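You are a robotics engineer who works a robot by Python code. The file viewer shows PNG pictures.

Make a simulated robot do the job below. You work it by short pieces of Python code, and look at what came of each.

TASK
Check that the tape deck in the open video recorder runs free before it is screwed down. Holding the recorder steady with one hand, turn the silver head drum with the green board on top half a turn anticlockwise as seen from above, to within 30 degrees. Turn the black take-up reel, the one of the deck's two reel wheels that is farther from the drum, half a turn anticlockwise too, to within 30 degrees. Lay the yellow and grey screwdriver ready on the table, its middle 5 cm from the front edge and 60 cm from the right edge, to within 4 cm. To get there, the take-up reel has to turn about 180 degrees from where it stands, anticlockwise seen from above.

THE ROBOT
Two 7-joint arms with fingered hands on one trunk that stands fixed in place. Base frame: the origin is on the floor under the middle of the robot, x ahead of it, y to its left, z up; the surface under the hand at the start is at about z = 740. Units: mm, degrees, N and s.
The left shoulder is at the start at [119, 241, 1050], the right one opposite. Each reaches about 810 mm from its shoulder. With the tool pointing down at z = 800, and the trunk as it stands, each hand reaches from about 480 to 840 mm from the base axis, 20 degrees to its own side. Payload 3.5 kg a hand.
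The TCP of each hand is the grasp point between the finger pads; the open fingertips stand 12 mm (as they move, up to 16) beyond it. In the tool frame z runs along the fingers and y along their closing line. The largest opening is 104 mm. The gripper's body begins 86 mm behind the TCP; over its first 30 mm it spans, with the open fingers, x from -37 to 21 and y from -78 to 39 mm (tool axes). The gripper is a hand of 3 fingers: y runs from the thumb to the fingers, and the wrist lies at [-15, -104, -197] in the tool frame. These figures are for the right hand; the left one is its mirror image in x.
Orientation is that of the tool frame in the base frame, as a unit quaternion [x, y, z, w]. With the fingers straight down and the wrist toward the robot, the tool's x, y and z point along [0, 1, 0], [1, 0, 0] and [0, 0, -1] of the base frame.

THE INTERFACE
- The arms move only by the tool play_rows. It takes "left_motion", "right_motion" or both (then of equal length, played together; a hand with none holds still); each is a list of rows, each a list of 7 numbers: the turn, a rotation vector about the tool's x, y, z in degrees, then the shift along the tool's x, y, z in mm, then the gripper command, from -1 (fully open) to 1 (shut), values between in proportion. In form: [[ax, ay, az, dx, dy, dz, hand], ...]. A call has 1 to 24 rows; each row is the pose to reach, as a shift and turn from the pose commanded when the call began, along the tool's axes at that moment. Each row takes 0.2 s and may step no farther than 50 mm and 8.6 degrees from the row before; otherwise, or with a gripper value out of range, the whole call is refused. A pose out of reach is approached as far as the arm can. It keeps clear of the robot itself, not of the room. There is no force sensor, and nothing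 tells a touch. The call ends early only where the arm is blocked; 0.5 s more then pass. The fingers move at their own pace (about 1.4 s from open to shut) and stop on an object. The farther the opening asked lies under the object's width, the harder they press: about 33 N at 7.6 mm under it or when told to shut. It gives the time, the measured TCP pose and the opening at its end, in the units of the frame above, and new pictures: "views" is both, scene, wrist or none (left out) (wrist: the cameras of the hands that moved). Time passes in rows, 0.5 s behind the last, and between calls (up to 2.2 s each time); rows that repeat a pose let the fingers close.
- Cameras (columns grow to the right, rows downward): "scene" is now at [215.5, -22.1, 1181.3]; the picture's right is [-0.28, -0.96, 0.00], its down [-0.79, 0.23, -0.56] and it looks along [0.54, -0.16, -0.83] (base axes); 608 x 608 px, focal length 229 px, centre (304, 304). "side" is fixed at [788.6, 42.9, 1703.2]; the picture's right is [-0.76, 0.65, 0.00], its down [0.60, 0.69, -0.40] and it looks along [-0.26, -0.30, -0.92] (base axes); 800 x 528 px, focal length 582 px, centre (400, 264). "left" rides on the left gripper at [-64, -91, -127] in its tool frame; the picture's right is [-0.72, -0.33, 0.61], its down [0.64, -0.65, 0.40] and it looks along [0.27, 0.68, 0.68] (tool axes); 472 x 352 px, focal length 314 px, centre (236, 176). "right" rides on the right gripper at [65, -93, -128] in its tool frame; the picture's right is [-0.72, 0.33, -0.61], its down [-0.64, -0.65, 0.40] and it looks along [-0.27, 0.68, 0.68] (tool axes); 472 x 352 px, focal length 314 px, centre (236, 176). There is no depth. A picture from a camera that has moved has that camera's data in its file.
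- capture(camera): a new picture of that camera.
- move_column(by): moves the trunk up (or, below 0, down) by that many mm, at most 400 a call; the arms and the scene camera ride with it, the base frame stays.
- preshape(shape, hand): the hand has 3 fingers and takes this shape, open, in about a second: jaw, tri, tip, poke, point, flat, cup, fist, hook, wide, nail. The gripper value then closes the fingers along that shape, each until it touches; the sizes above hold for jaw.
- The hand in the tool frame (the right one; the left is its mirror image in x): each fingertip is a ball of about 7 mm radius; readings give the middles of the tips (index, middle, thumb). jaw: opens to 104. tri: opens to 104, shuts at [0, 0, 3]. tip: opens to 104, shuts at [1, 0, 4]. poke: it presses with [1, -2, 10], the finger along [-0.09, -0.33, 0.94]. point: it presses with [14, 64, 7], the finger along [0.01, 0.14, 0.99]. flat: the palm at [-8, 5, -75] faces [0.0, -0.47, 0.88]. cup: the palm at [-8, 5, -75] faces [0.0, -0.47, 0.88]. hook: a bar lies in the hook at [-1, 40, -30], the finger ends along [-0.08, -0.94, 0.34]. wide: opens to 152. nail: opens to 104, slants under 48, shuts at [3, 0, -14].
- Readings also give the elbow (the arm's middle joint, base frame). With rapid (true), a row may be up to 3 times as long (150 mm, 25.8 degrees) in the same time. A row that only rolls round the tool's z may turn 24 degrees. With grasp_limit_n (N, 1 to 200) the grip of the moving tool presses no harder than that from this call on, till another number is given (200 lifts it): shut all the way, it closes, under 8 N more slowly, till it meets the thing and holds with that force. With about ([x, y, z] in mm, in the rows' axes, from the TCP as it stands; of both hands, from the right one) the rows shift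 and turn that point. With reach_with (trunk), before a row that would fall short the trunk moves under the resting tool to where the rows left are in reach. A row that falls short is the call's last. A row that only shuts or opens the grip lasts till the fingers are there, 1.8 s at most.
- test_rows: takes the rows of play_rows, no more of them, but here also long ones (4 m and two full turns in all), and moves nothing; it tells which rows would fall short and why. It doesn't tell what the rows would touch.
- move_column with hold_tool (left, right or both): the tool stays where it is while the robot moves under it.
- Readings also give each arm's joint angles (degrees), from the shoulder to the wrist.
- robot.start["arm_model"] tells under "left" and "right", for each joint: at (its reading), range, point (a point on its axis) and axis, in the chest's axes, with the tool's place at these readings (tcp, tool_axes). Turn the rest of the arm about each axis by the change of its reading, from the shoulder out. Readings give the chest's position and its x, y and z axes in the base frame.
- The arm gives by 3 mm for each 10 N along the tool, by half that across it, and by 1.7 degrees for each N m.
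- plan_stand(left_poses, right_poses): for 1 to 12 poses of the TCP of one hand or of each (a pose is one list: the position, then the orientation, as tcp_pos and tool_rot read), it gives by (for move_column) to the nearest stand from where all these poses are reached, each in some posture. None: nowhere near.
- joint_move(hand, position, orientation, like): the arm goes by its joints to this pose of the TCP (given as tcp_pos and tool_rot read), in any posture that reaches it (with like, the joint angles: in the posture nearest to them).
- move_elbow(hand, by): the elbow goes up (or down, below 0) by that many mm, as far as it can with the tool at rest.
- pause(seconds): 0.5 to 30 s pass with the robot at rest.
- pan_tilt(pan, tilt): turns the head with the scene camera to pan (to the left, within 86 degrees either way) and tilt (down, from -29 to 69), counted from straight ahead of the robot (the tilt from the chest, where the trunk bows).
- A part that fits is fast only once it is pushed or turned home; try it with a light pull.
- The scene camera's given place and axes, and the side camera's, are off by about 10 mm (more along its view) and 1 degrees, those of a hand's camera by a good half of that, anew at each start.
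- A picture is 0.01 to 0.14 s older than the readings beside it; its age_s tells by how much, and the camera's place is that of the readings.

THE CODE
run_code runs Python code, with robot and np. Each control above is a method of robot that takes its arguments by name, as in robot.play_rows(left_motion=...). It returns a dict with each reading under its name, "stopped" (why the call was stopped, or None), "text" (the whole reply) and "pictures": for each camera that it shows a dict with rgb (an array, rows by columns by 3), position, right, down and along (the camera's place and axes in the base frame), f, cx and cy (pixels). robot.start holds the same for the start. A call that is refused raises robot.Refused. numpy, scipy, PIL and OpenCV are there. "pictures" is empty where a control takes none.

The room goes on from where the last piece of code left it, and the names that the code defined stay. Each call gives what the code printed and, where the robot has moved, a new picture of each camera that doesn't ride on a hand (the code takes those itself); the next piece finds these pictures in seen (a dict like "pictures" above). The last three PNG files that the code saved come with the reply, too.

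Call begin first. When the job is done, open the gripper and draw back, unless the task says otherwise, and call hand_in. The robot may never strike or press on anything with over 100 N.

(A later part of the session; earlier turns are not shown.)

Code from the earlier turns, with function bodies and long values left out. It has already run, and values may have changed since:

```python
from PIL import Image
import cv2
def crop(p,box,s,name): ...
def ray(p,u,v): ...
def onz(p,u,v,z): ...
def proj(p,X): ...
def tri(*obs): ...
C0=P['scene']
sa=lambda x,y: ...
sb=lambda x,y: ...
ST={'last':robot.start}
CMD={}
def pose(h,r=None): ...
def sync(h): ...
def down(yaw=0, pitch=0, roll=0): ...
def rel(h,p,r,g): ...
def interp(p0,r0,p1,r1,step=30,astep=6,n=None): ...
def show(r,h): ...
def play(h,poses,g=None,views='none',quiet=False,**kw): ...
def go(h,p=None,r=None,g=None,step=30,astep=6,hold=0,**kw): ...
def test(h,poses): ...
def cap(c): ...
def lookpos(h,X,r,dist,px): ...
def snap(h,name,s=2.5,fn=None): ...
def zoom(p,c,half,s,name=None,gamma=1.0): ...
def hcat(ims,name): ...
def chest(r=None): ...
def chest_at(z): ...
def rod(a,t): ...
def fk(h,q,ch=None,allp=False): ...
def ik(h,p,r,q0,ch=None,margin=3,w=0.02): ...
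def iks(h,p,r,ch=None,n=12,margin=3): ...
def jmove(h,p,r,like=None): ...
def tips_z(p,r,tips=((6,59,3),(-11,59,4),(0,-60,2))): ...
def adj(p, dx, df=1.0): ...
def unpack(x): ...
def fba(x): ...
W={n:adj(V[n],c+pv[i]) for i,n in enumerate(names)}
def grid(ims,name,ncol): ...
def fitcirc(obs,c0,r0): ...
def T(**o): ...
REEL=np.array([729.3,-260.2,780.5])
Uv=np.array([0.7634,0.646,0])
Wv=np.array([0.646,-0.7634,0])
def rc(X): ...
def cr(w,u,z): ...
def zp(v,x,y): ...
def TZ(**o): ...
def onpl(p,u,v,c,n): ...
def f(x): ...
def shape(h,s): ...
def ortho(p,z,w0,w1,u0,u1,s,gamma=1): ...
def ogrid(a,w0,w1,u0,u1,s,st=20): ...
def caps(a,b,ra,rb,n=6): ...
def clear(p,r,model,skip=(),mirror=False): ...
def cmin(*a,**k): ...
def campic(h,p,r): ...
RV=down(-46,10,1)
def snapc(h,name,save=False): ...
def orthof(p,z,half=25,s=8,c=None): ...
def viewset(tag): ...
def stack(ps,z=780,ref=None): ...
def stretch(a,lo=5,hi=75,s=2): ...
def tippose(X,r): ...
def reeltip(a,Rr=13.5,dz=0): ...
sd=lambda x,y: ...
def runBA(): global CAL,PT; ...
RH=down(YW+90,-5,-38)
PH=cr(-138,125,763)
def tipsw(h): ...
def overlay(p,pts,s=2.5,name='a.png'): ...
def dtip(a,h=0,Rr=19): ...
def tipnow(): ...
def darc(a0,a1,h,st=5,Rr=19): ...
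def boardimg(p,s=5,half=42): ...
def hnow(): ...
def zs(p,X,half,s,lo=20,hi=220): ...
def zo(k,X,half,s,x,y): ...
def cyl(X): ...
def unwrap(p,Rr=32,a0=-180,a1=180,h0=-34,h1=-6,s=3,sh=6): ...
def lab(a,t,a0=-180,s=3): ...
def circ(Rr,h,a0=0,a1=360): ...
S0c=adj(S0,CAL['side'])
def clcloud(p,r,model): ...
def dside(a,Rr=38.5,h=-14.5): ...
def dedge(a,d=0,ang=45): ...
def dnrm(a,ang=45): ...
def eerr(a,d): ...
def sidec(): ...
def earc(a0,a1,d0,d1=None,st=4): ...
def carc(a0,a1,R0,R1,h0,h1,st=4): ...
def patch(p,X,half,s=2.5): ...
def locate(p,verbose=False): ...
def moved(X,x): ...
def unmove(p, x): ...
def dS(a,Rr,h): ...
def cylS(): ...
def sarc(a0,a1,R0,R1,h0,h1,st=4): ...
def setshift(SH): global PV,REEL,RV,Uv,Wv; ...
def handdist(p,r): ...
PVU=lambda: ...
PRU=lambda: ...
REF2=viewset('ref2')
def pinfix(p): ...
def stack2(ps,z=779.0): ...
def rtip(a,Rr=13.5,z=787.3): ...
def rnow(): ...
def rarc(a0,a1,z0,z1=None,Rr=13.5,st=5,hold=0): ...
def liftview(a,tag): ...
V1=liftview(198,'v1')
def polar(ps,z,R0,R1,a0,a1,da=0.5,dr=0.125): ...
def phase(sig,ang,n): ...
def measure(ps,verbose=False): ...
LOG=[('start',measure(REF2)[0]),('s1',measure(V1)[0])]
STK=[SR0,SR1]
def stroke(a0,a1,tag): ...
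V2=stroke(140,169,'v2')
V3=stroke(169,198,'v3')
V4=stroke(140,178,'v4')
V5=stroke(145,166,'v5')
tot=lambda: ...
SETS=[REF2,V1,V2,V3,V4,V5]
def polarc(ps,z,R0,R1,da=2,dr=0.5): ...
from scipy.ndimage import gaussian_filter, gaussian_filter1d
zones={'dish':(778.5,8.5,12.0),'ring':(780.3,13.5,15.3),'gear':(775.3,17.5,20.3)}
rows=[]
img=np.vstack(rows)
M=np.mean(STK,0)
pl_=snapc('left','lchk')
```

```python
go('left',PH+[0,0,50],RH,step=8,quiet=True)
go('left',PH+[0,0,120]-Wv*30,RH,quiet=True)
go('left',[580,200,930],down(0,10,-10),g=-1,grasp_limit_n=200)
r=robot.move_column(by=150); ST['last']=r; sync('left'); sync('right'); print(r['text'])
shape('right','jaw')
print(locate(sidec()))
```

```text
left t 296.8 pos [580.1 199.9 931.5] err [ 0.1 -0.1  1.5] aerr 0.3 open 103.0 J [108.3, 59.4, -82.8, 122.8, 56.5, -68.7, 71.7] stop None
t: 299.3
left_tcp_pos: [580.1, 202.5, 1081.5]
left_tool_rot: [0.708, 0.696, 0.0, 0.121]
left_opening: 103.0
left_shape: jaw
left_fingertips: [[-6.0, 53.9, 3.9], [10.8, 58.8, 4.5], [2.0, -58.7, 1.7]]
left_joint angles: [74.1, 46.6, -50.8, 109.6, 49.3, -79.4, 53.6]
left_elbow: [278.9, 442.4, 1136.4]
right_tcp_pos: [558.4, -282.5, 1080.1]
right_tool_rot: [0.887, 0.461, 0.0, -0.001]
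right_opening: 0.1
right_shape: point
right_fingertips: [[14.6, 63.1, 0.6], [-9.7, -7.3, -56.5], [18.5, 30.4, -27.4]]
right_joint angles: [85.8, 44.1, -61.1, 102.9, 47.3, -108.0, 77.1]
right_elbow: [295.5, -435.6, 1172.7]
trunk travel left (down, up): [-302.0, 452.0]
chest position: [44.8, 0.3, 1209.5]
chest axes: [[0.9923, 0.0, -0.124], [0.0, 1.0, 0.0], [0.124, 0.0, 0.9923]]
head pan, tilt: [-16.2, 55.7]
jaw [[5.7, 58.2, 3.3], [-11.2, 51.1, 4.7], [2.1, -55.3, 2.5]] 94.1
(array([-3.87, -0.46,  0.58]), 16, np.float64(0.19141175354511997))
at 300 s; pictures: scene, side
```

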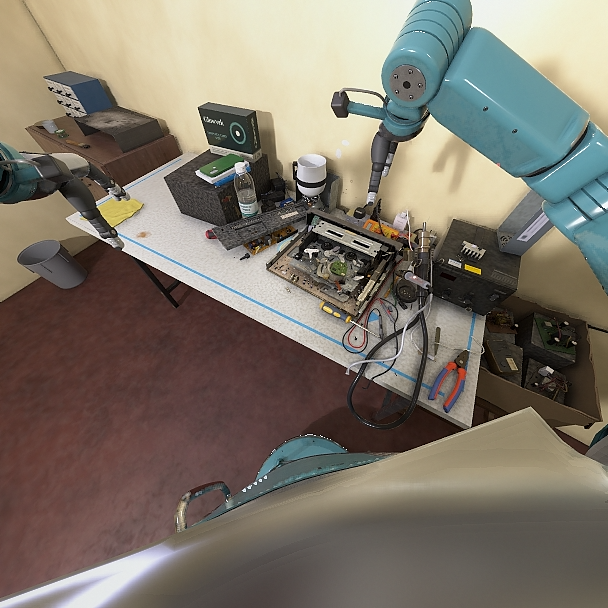

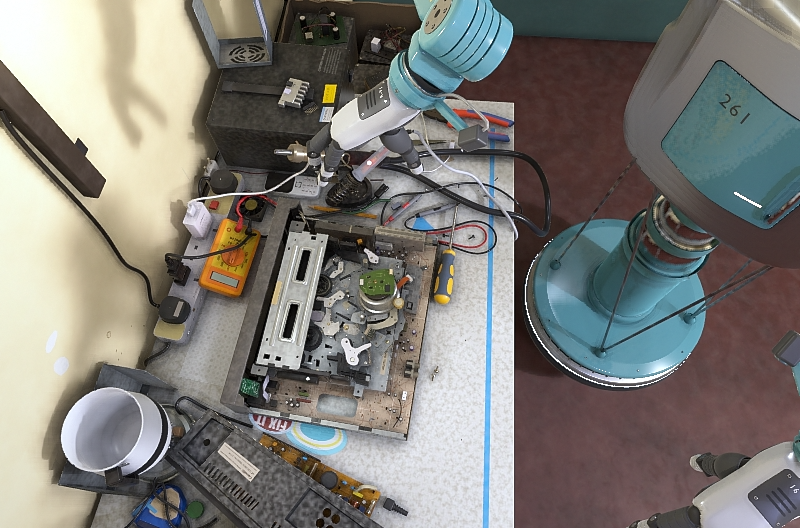

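```python
q=np.array(ST['last']['right_joint angles']); cand=[]
for nm,e,X,dist,px in [('k1',(-45,-15,0),[440,-230,750],290,(130,230)),('k2',(-10,-25,0),[420,-250,750],300,(130,200)),('k3',(-70,-10,-10),[400,-260,750],300,(140,230))]:
    r=down(*e); p=lookpos('right',X,r,dist,px); q,er=ik('right',p,r,q); pts=fk('right',q,allp=True)[2]
    print(nm,p,tips_z(p,r),q.round(),round(er),pts[3],pts[5]); cand.append((nm,p,r))
print(test('right',[(np.array([480,-220,950.]),down(-40,-10))]+[(p,r) for _,p,r in cand]))
print('grey cable',tri((S0c,470,172),(C0,465,310)),tri((S0c,516,238),(C0,365,380)))
print('hose',tri((S0c,545,225),(C0,430,459)),tri((S0c,455,198),(C0,420,345)))
```

```text
k1 [ 423.15 -252.43  885.01] 857.8771284224065 [  59.   53.  -67.  123.   46. -101.  106.] 0 [ 230.87 -466.27 1092.53] [ 377.35 -227.89 1102.59]
k2 [ 418.97 -293.94  892.98] 856.4242565382236 [ 61.  63. -64. 116.  63. -84.  59.] 0 [ 200.42 -497.5  1122.2 ] [ 405.31 -306.81 1115.89]
k3 [ 399.14 -244.48  893.37] 871.1842963191116 [  80.   45.  -90.  117.   64. -112.  138.] 0 [ 289.32 -431.16 1136.83] [ 393.97 -173.4  1105.4 ]
every row is in reach
right fingertips at the last pose, as now bent (base frame): [[425.0, -296.0, 880.0], [409.0, -302.0, 882.0], [379.0, -188.0, 903.0]]
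grey cable (array([ 340.42, -301.89,  870.75]), [20.3, 20.3]) (array([ 308.74, -179.54,  715.23]), [2.7, 2.7])
hose (array([ 166.23, -225.15,  620.86]), [43.1, 43.1]) (array([ 341.73, -316.54,  727.32]), [0.2, 0.2])
at 300 s; pictures: scene, side
```

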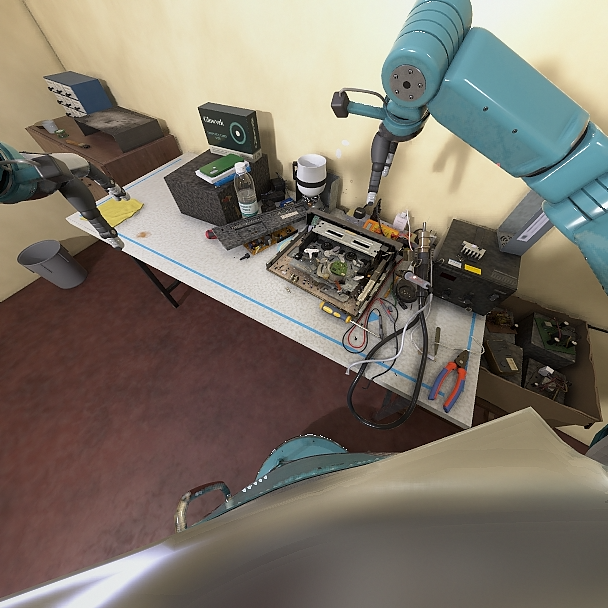

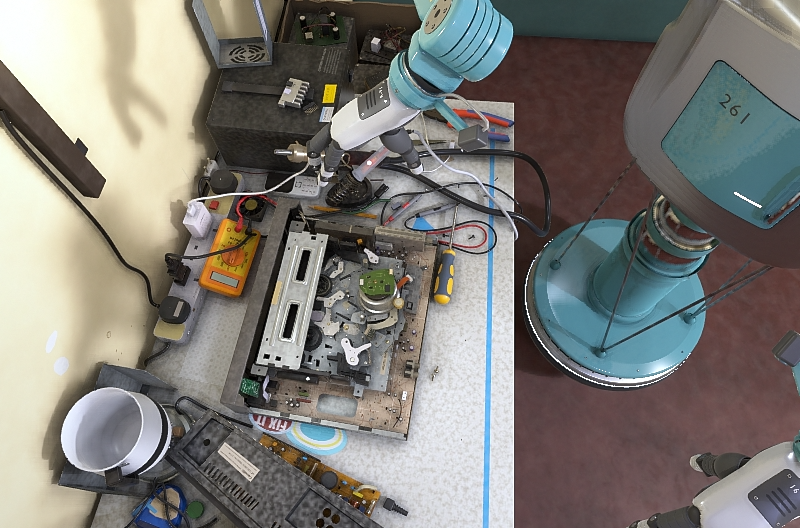

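```python
go('right',[470,-220,960.],down(-40,-10))
go('right',cand[0][1]+[5,10,5],cand[0][2],hold=1); snapc('right','k1',True)
r=down(-5,-15,0); p=lookpos('right',[490,-190,750],r,300,(130,180)); print(p); p[1]=max(p[1],-255)
go('right',p,r,hold=1); snapc('right','k2',True)
```

```text
right t 302.0 pos [ 470.4 -218.2  960.6] err [0.4 1.8 0.6] aerr 0.2 open 103.8 J [79.6, 45.6, -75.8, 117.8, 53.7, -105.4, 105.0] stop None
right t 303.3 pos [ 429.9 -240.7  889.6] err [ 1.75  1.73 -0.41] aerr 0.3 open 103.8 J [71.3, 52.7, -79.0, 121.7, 51.1, -97.9, 110.9] stop None
[ 453.55 -242.02  888.77]
right t 305.1 pos [ 454.2 -240.5  889.5] err [0.65 1.52 0.73] aerr 0.3 open 103.8 J [74.1, 56.9, -81.4, 117.1, 53.6, -77.0, 67.5] stop None
at 305 s; pictures: scene, side, k1.png, k2.png
```

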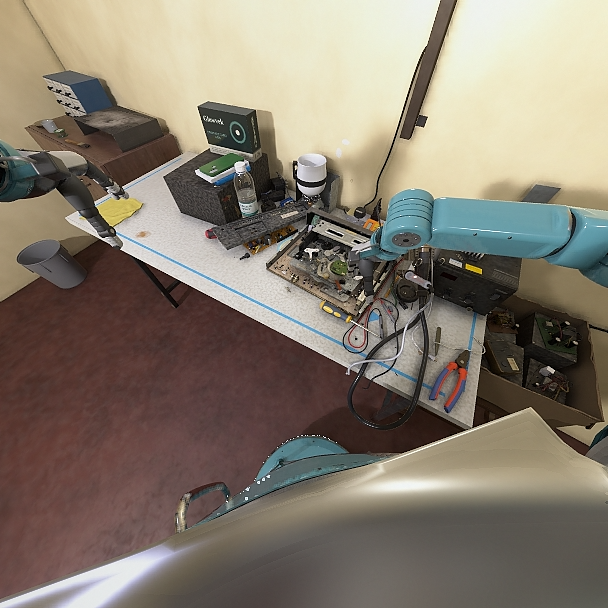

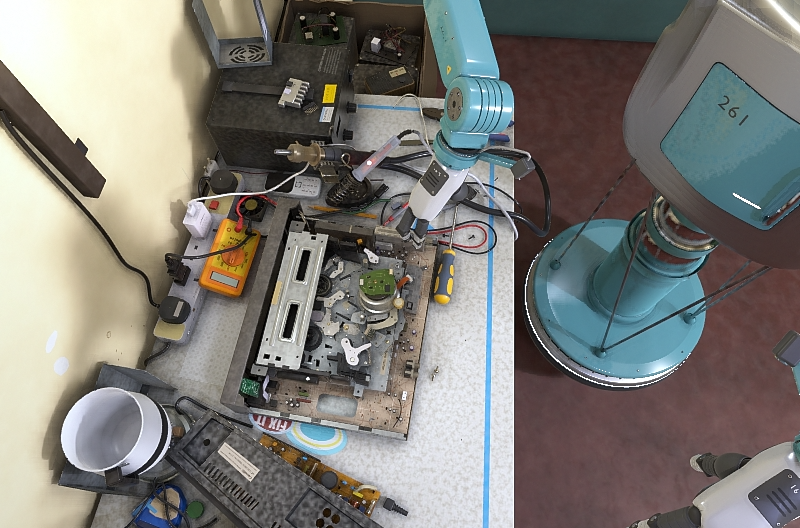

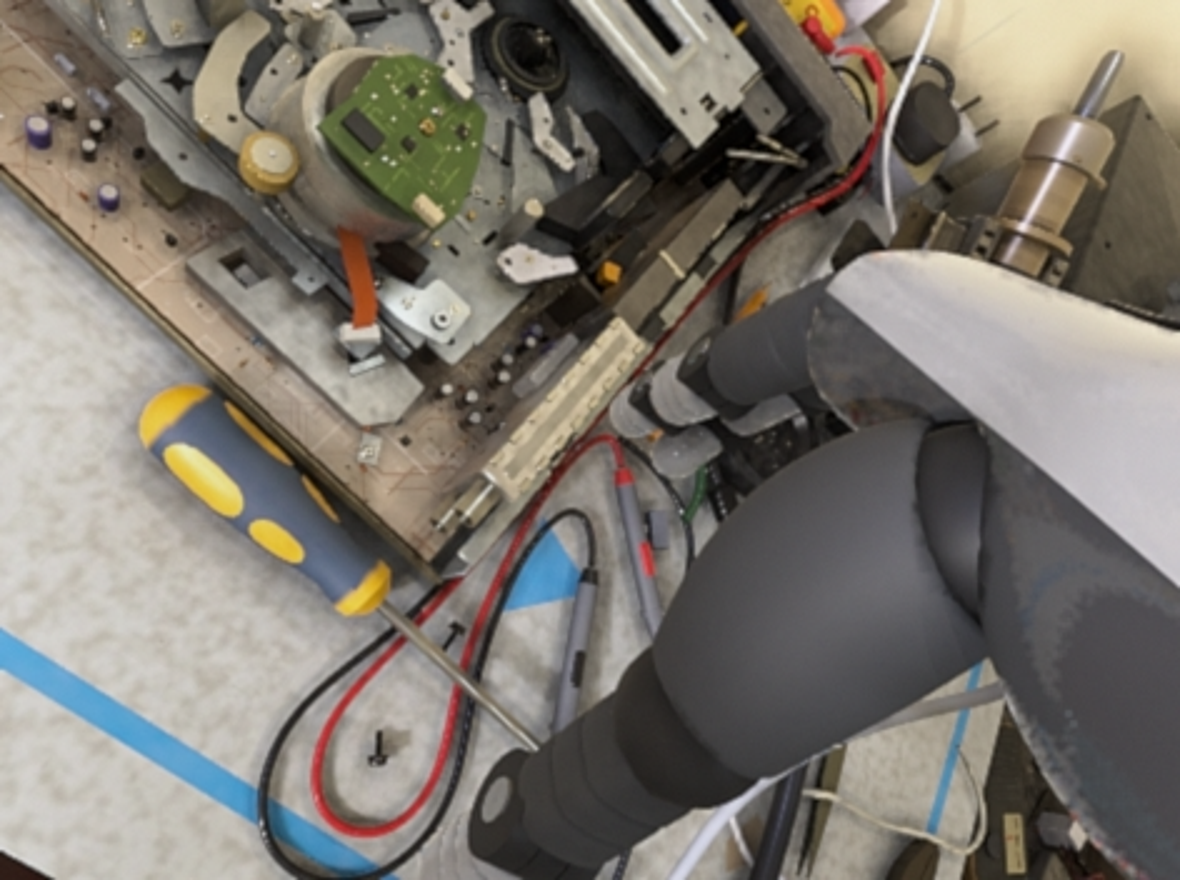

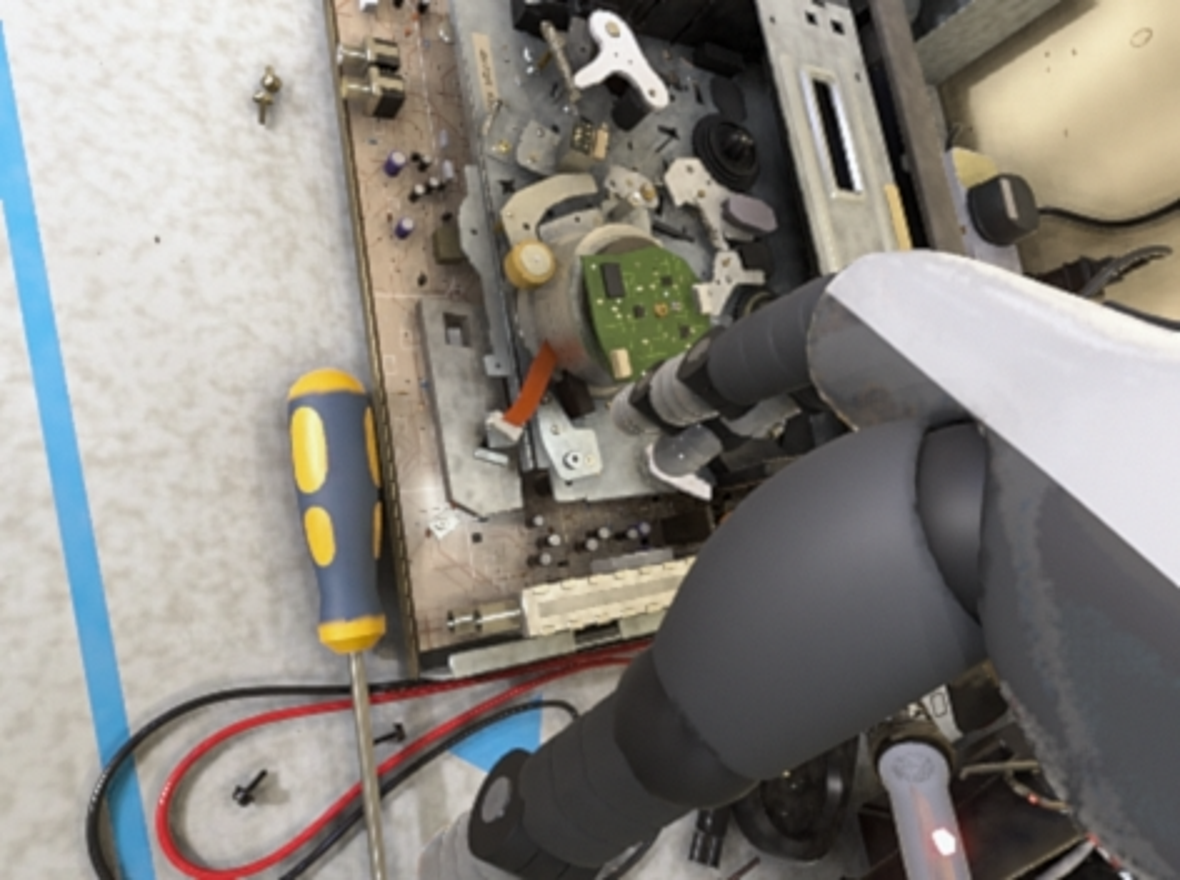

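```python
s=sidec(); W['sideN']=s
def k_(v,x,y): return (W[v],x/2.5,y/2.5)
neck=tri(k_('k1',381,603),k_('k2',354,652),(S0c,220+922/4,180+277/4)); print('neck',neck)
endc=tri(k_('k1',176,420),k_('k2',328,400),(S0c,220+889/4,180+463/4)); print('end ball centre',endc)
print('pad1',tri(k_('k1',203,480),k_('k2',309,449)),'pad2',tri(k_('k1',276,541),k_('k2',319,536)))
print('shaft',onz(W['k1'],535/2.5,745/2.5,neck[0][2]),onz(W['k2'],378/2.5,875/2.5,neck[0][2]),'tip',onz(S0c,220+947/4,180+103/4,neck[0][2]))
print('widths',[np.linalg.norm(onz(W['k2'],a/2.5,y/2.5,755)-onz(W['k2'],b/2.5,y2/2.5,755)) for a,y,b,y2 in [(290,445,377,437),(303,520,383,512),(319,600,378,595)]])
print('rec edge',[rc(onz(W['k2'],x/2.5,y/2.5,747)) for x,y in [(370,340),(383,440),(415,670)]],rc(neck[0]),rc(endc[0]))
# table edges
g=S0c['rgb'].astype(float).mean(2)
fe=[]
for v in list(range(105,145,5))+list(range(250,528,10)):
    row=g[v,505:523]; d=np.abs(np.diff(row)); i=np.argmax(d); w=d[max(0,i-1):i+2]; u=505+1+ (w*np.arange(max(0,i-1),max(0,i-1)+len(w))).sum()/w.sum()
    fe.append(onz(S0c,u,v+.5,740))
fe=np.array(fe); c=fe.mean(0); TD=np.linalg.svd(fe-c)[2][0]; TD*=np.sign(TD[0]); TN=np.array([TD[1],-TD[0],0]); print('front',c,TD,np.abs((fe-c)@TN).max())
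print('corner',onz(S0c,514,102.5,740),'right edge',onz(S0c,357,94,740),onz(S0c,440,98.5,740))
zoom(s,(470,170),85,6,'a.png')
```

```text
neck (array([ 434.36, -232.93,  758.29]), [1.4, 1.1, 0.6])
end ball centre (array([ 504.62, -175.85,  757.  ]), [2.2, 1.6, 0.9])
pad1 (array([ 487.16, -181.7 ,  746.29]), [0.2, 0.2]) pad2 (array([ 463.49, -203.21,  742.29]), [0.2, 0.2])
shaft [ 373.71 -284.    758.29] [ 377.41 -278.97  758.29] tip [ 364.98 -290.5   758.29]
widths [np.float64(31.10397470409492), np.float64(28.230181888412886), np.float64(20.42015427749151)]
rec edge [array([-186.45,  -87.99,  747.  ]), array([-187.03, -128.27,  747.  ]), array([-187.51, -215.52,  747.  ])] [-210.63 -202.67  758.29] [-207.8  -112.19  757.  ]
front [427.95 -74.66 740.  ] [0.71 0.71 0.  ] 0.5296124012995903
corner [ 102.29 -398.57  740.  ] right edge [ 333.22 -625.37  740.  ] [ 210.72 -505.04  740.  ]
at 305 s; pictures: a.png
```

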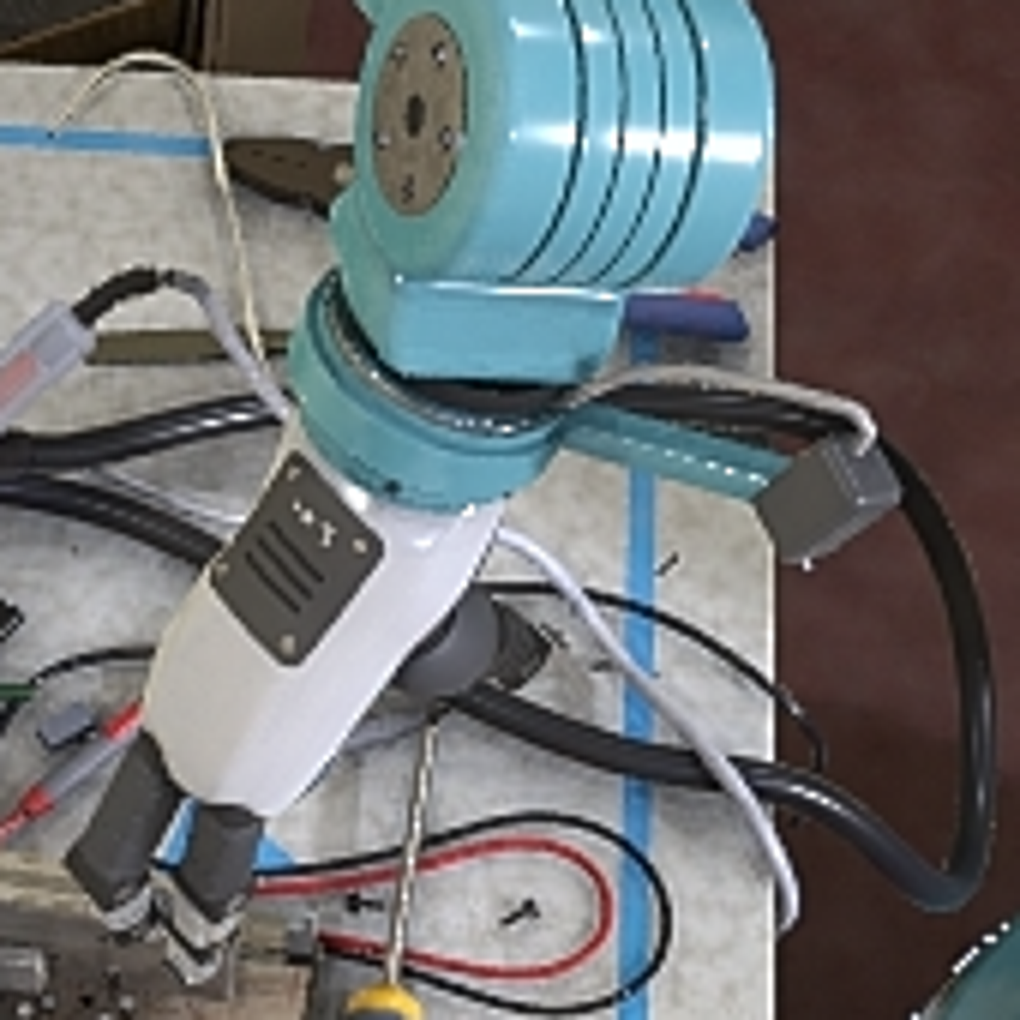

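```python
CORNER=np.array([102.3,-398.6,740.]); TARGET=CORNER+600*TD+50*TN; print(TARGET)
SDIR=endc[0]-neck[0]; SDIR[2]=0; SDIR/=np.linalg.norm(SDIR)
G=endc[0]-33*SDIR; G[2]=755.5
YS=np.degrees(np.arctan2(SDIR[1],SDIR[0]))-90; YT=np.degrees(np.arctan2(TD[1],TD[0]))-90; print(G,YS,YT)
RG=down(YS,8,0); PG=G-RG.apply([2,0,3])+[0,0,1]
RP=down(YT,8,0); GP=TARGET+42*TD+[0,0,15.5]; PP=GP-RP.apply([2,0,3])+[0,0,1]
go('right',[470,-250,980],down(-10,0),quiet=True)
go('right',[480,-380,1120],down(0,15))
q=np.array(ST['last']['left_joint angles'])
for p,r in ((PG+[0,0,120],RG),(PG,RG),(PP+[0,0,100],RP),(PP,RP)):
    q,e=ik('left',p,r,q); pts=fk('left',q,allp=True)[2]; print(q.round(),round(e),pts[3],pts[5])
print(test('left',[(np.array([540,0,950.]),down(-35,8)),(PG+[0,0,100],RG),(PG,RG),(PG+[0,0,100],RG),(PP+[0,0,100],RP),(PP,RP)]))
```

```text
[562.63 -10.54 740.  ]
[ 479.   -196.66  755.5 ] -50.90832339359665 -45.10542658352015
right t 308.3 pos [ 480.2 -378.4 1122.9] err [0.2 1.6 2.9] aerr 0.3 open 103.8 J [88.3, 88.3, -63.5, 126.0, 66.9, -63.5, 42.6] stop None
[ 66.  -6. -79.  75.  34. -55.  33.] 0 [ 321.66  180.21 1055.63] [ 406.37  -86.48 1060.26]
[ 56. -11. -85.  55.  28. -36.  30.] 0 [ 286.81  154.48 1017.46] [406.38 -86.49 940.27]
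[ 68.  22. -76.  78.  55. -42.  12.] 0 [ 322.55  327.75 1071.34] [ 508.99  121.35 1040.26]
[ 61.  15. -79.  60.  58. -28.   2.] 0 [ 309.44  293.68 1034.14] [508.98 121.36 940.27]
every row is in reach
left fingertips at the last pose, as now bent (base frame): [[625.0, -25.0, 764.0], [641.0, -17.0, 765.0], [551.0, 59.0, 750.0]]
at 308 s; pictures: scene, side
```

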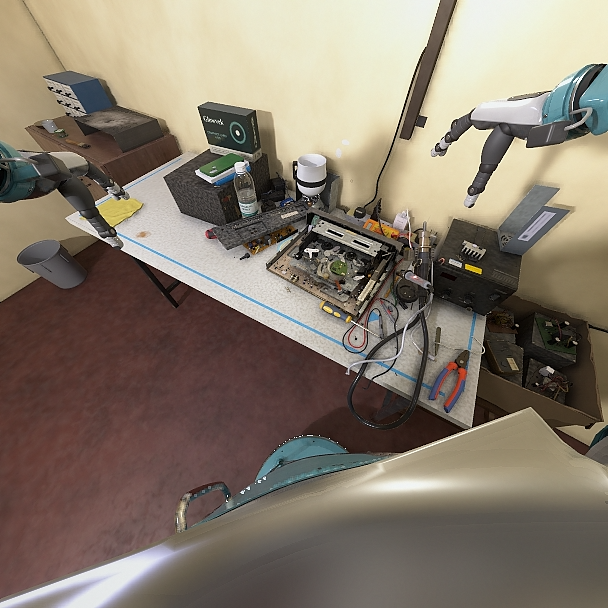

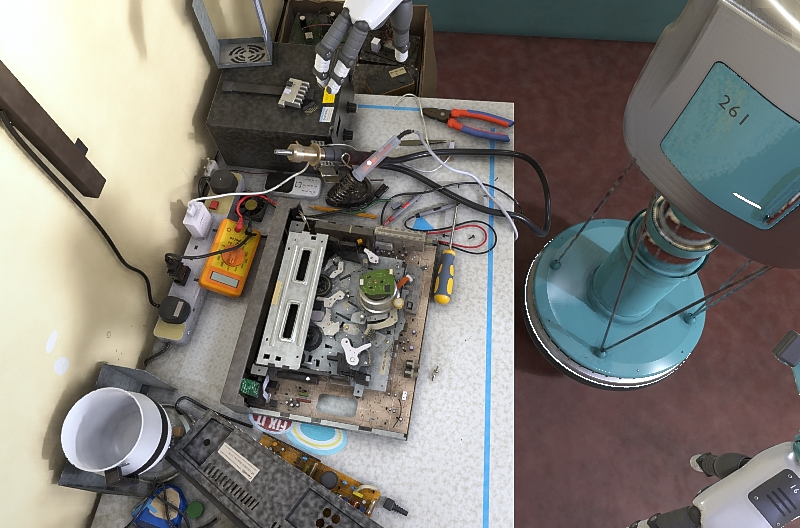

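```python
go('left',[540,0,950.],down(-35,8),quiet=True)
go('left',PG+[0,0,110],RG,g=0.15,quiet=True)
go('left',PG+[0,0,40],RG,g=0.15,step=15,hold=2); print(ST['last']['left_fingertips'],[rc(x) for x in tipsw('left')],rc(G))
p=snapc('left','g0'); overlay(p,[G,endc[0],neck[0]]+list(tipsw('left'))+[x-[0,0,40] for x in tipsw('left')])
```

```text
left t 314.1 pos [ 478.6 -199.   801. ] err [ 1.41 -1.4   1.53] aerr 0.5 open 43.9 J [62.5, -8.3, -87.9, 63.7, 30.4, -41.5, 36.3] stop None
[[-5.9, 30.5, 4.3], [11.4, 28.4, 4.8], [-0.2, -30.0, 2.8]] [array([-176.68, -153.65,  801.09]), array([-178.27, -136.3 ,  800.36]), array([-236.62, -146.47,  793.93])] [-208.83 -145.17  755.5 ]
at 314 s; pictures: scene, side, a.png
```

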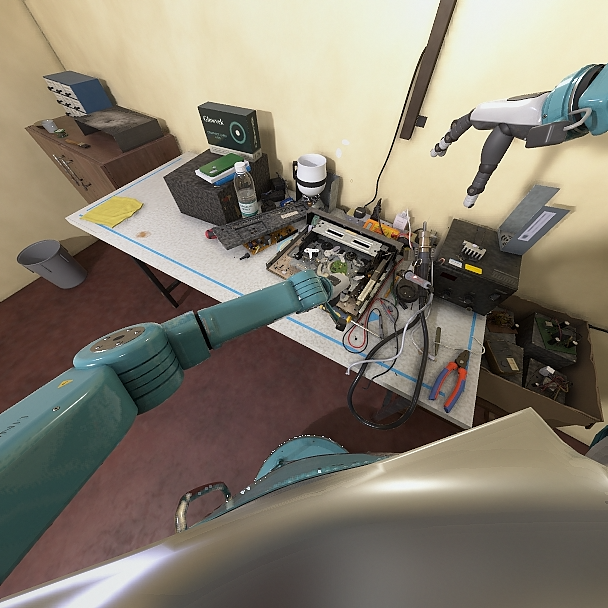

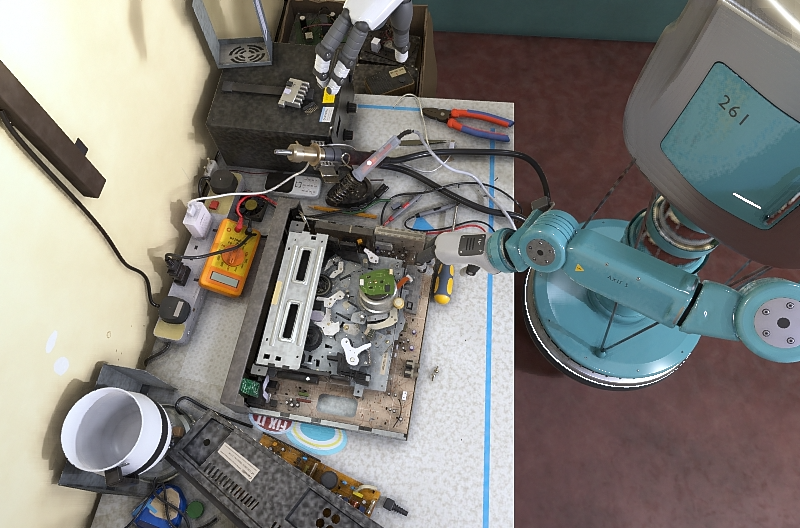

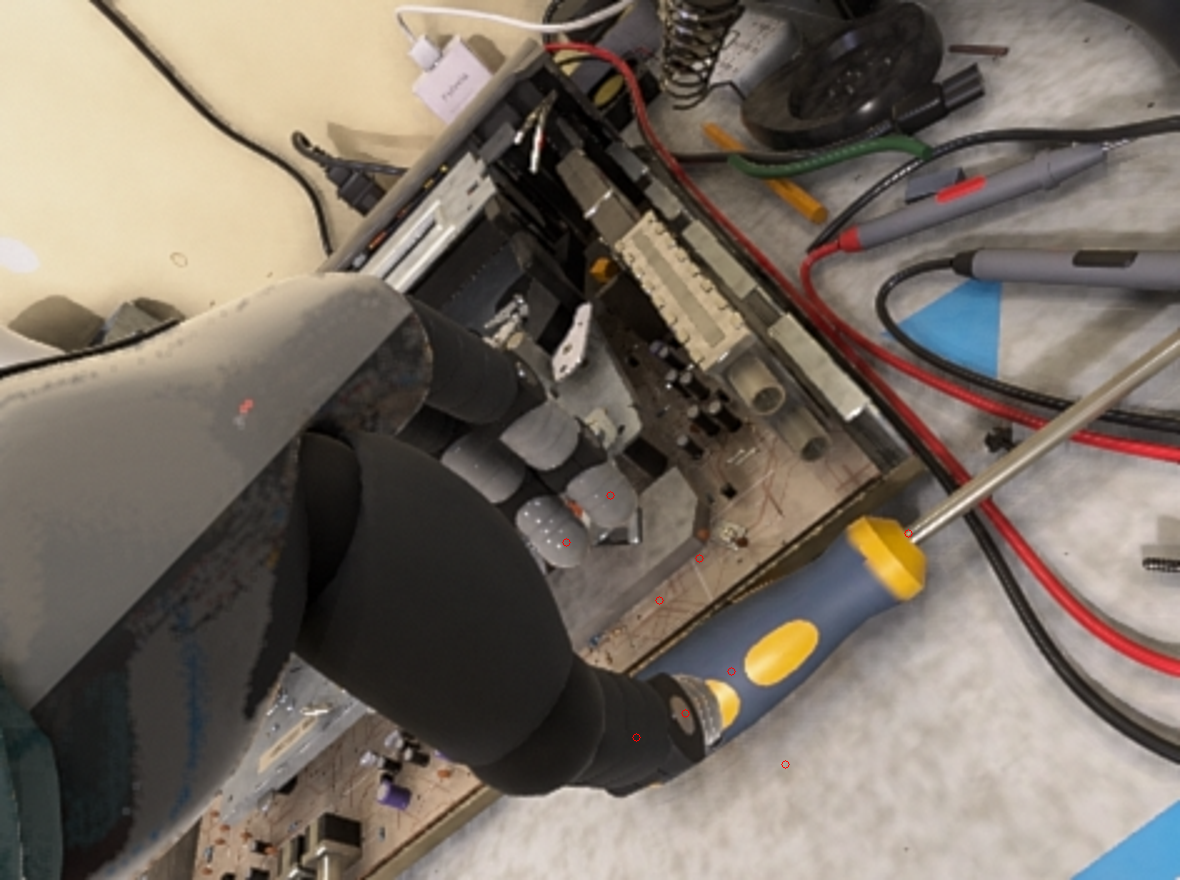

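```python
PG2=PG-Wv*2+[0,0,-1]
go('left',PG2+[0,0,15],RG,g=0.2,step=8,quiet=True)
go('left',PG2,RG,g=0.2,step=4,hold=2); print(ST['last']['left_fingertips'],[rc(x) for x in tipsw('left')],rc(G))
p=snapc('left','g1'); overlay(p,[G]+list(tipsw('left')))
```

```text
left t 316.5 pos [ 477.7 -197.5  759.5] err [ 1.82 -1.41  1.03] aerr 0.5 open 42.0 J [59.6, -10.8, -90.7, 55.0, 29.2, -34.3, 36.3] stop None
[[-5.2, 27.8, 3.8], [10.7, 28.6, 3.9], [-0.2, -29.0, 2.9]] [array([-181.13, -152.58,  759.7 ]), array([-179.94, -136.71,  759.78]), array([-237.34, -146.2 ,  752.47])] [-208.83 -145.17  755.5 ]
at 317 s; pictures: scene, side, a.png
```

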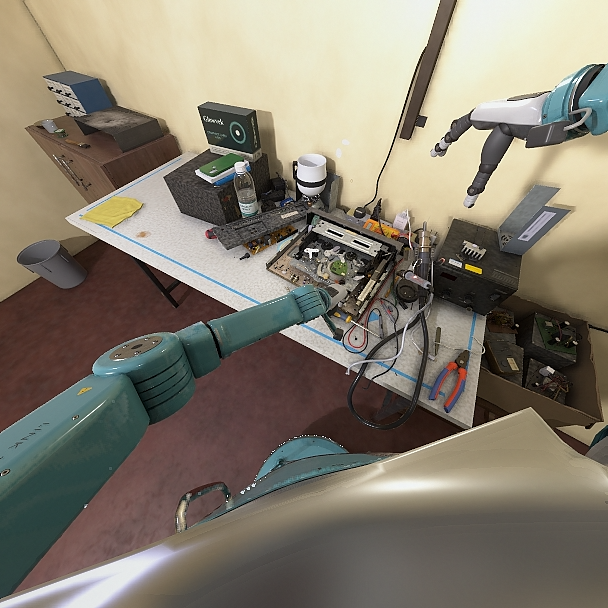

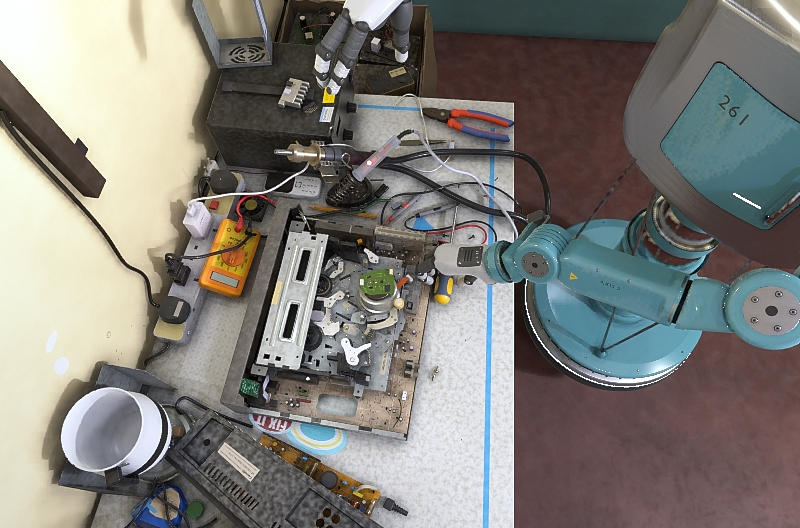

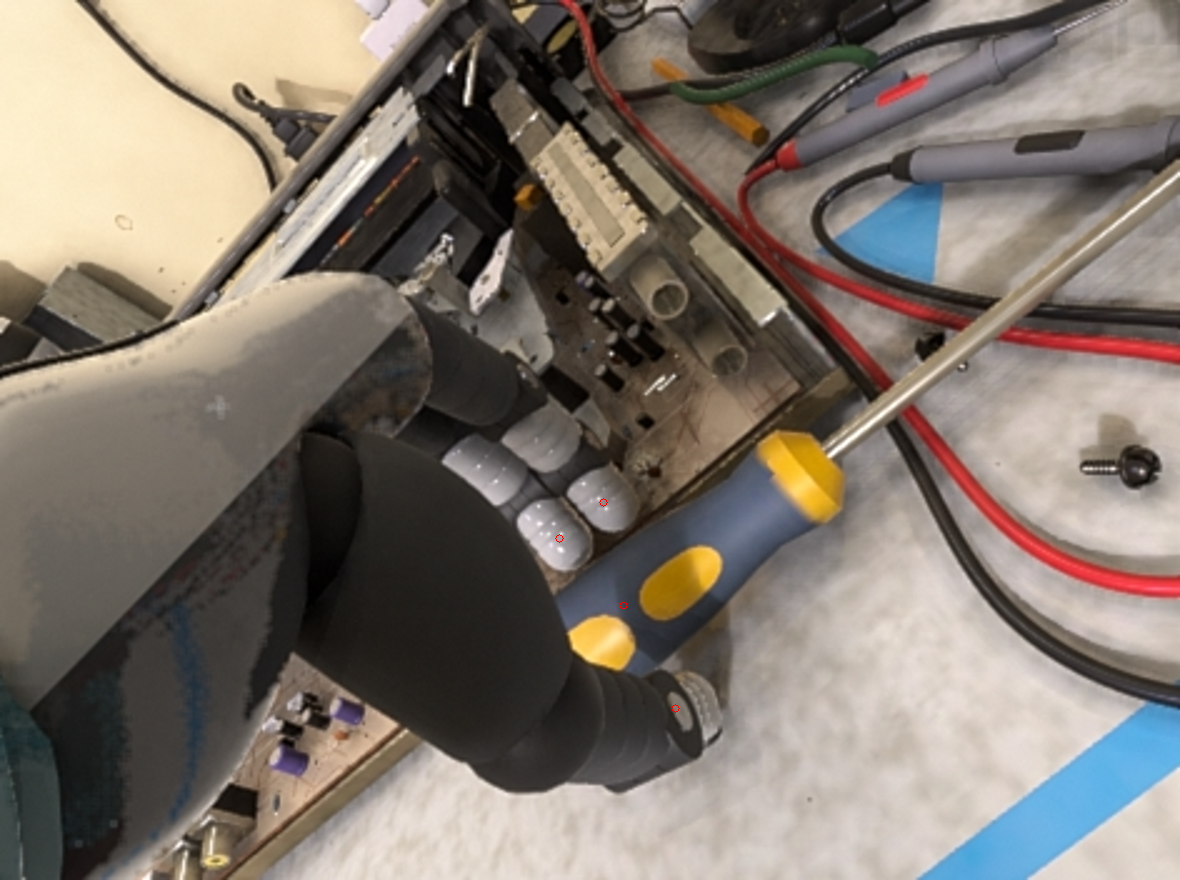

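```python
PG3=PG2+[0,0,-1.5]
go('left',PG3,RG,g=0.2,quiet=True)
play('left',[CMD['left']]*4,g=[0.35,0.5,1,1],grasp_limit_n=15)
play('left',[CMD['left']]*3,g=1); print(ST['last']['left_fingertips']); ZG=pose('left')[0][2]
snapc('left','g2')
go('left',PG3+[0,0,15],RG,step=4,hold=1); print(ST['last']['left_fingertips'])
snapc('left','g3')
hcat([Image.fromarray(W[k]['rgb']).resize((826,616),Image.BICUBIC) for k in ('g2','g3')],'a.png')
```

```text
left t 318.9 pos [ 477.8 -197.7  759.4] err [ 1.92 -1.61  2.43] aerr 0.5 open 26.7 J [59.6, -10.8, -90.7, 54.8, 29.2, -34.1, 36.2] stop None
left t 319.6 pos [ 477.8 -197.8  759.8] err [ 1.92 -1.71  2.83] aerr 0.6 open 25.4 J [59.6, -10.8, -90.7, 54.9, 29.2, -34.2, 36.3] stop None
[[-5.6, 21.0, 3.9], [11.3, 20.5, 3.9], [-0.1, -17.7, 3.5]]
left t 321.1 pos [ 477.  -197.1  773.3] err [ 1.12 -1.01  1.33] aerr 0.6 open 12.6 J [60.5, -9.5, -89.9, 58.8, 29.2, -37.0, 36.8] stop None
[[-5.8, 13.0, 3.8], [11.2, 14.7, 3.8], [-0.8, -11.7, 3.4]]
at 321 s; pictures: scene, side, a.png
```

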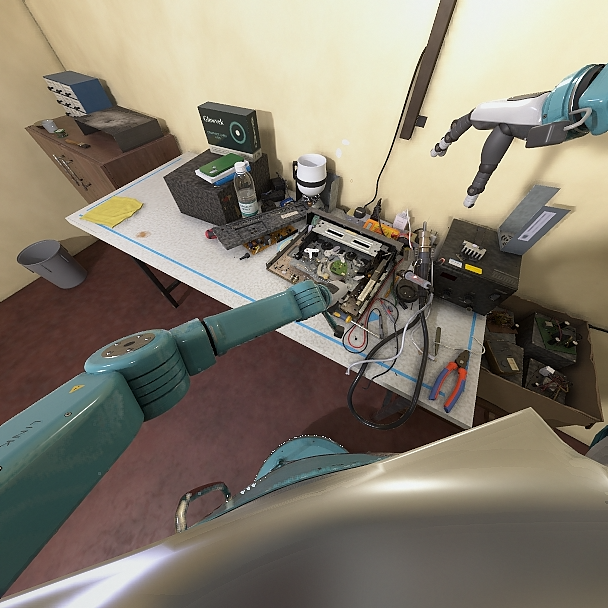

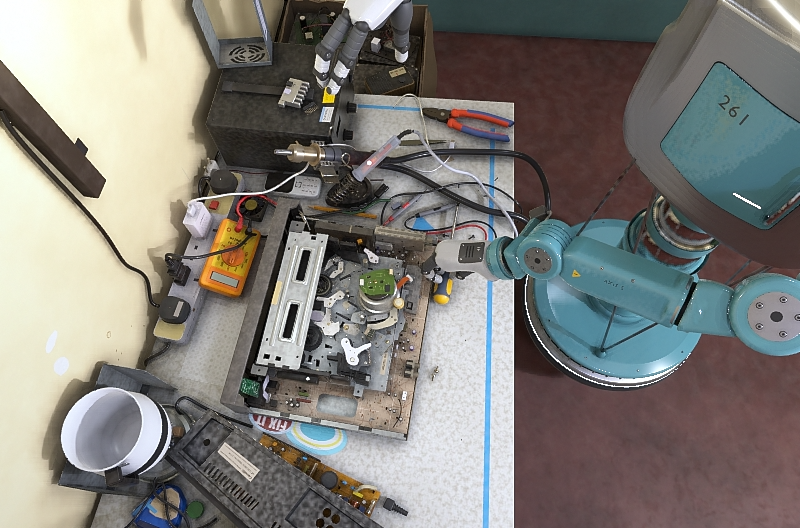

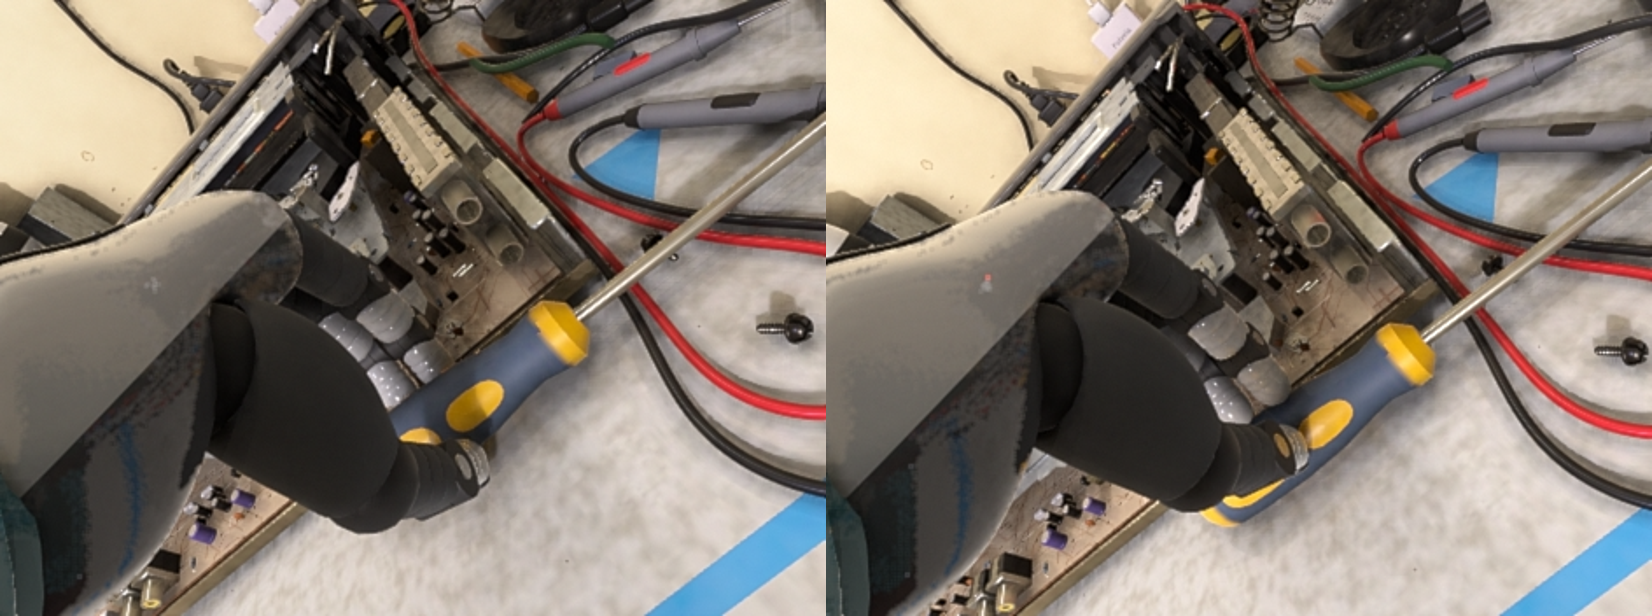

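```python
play('left',[CMD['left']]*5,g=[0.6,0.4,0.2,0.2,0.2])
go('left',PG2+[0,0,45],RG,g=0.2,step=10,hold=1); p=snapc('left','g4')
s=sidec()
overlay(p,[G,endc[0],neck[0]])
hcat([zoom(W[k],neck[0],40,6)[0] for k in ('g0','g1','g4')],'b.png')
print([zoom(W[k],neck[0],40,6)[1] for k in ('g0','g1','g4')])
print('neck',tri(k_('k1',381,603),k_('k2',354,652),k_('g0',912,540),k_('g1',824,455)))
print('screw',tri(k_('k1',378,760),k_('k2',243,795),k_('g1',1140,467)))
```

```text
left t 323.7 pos [ 477.  -197.2  773.1] err [ 1.12 -1.11  1.13] aerr 0.6 open 40.7 J [60.5, -9.5, -89.9, 58.8, 29.2, -37.0, 36.8] stop None
left t 324.9 pos [ 475.9 -198.1  805.1] err [ 0.02 -2.01  1.63] aerr 0.6 open 40.7 J [62.9, -7.7, -88.1, 65.4, 30.2, -42.4, 37.4] stop None
[(323, 173), (285, 137), (322, 176)]
neck (array([ 435.29, -234.24,  752.17]), [0.8, 1.3, 0.9, 0.8])
screw (array([ 380.04, -230.29,  740.29]), [0.5, 0.6, 0.2])
at 325 s; pictures: scene, side, a.png, b.png
```

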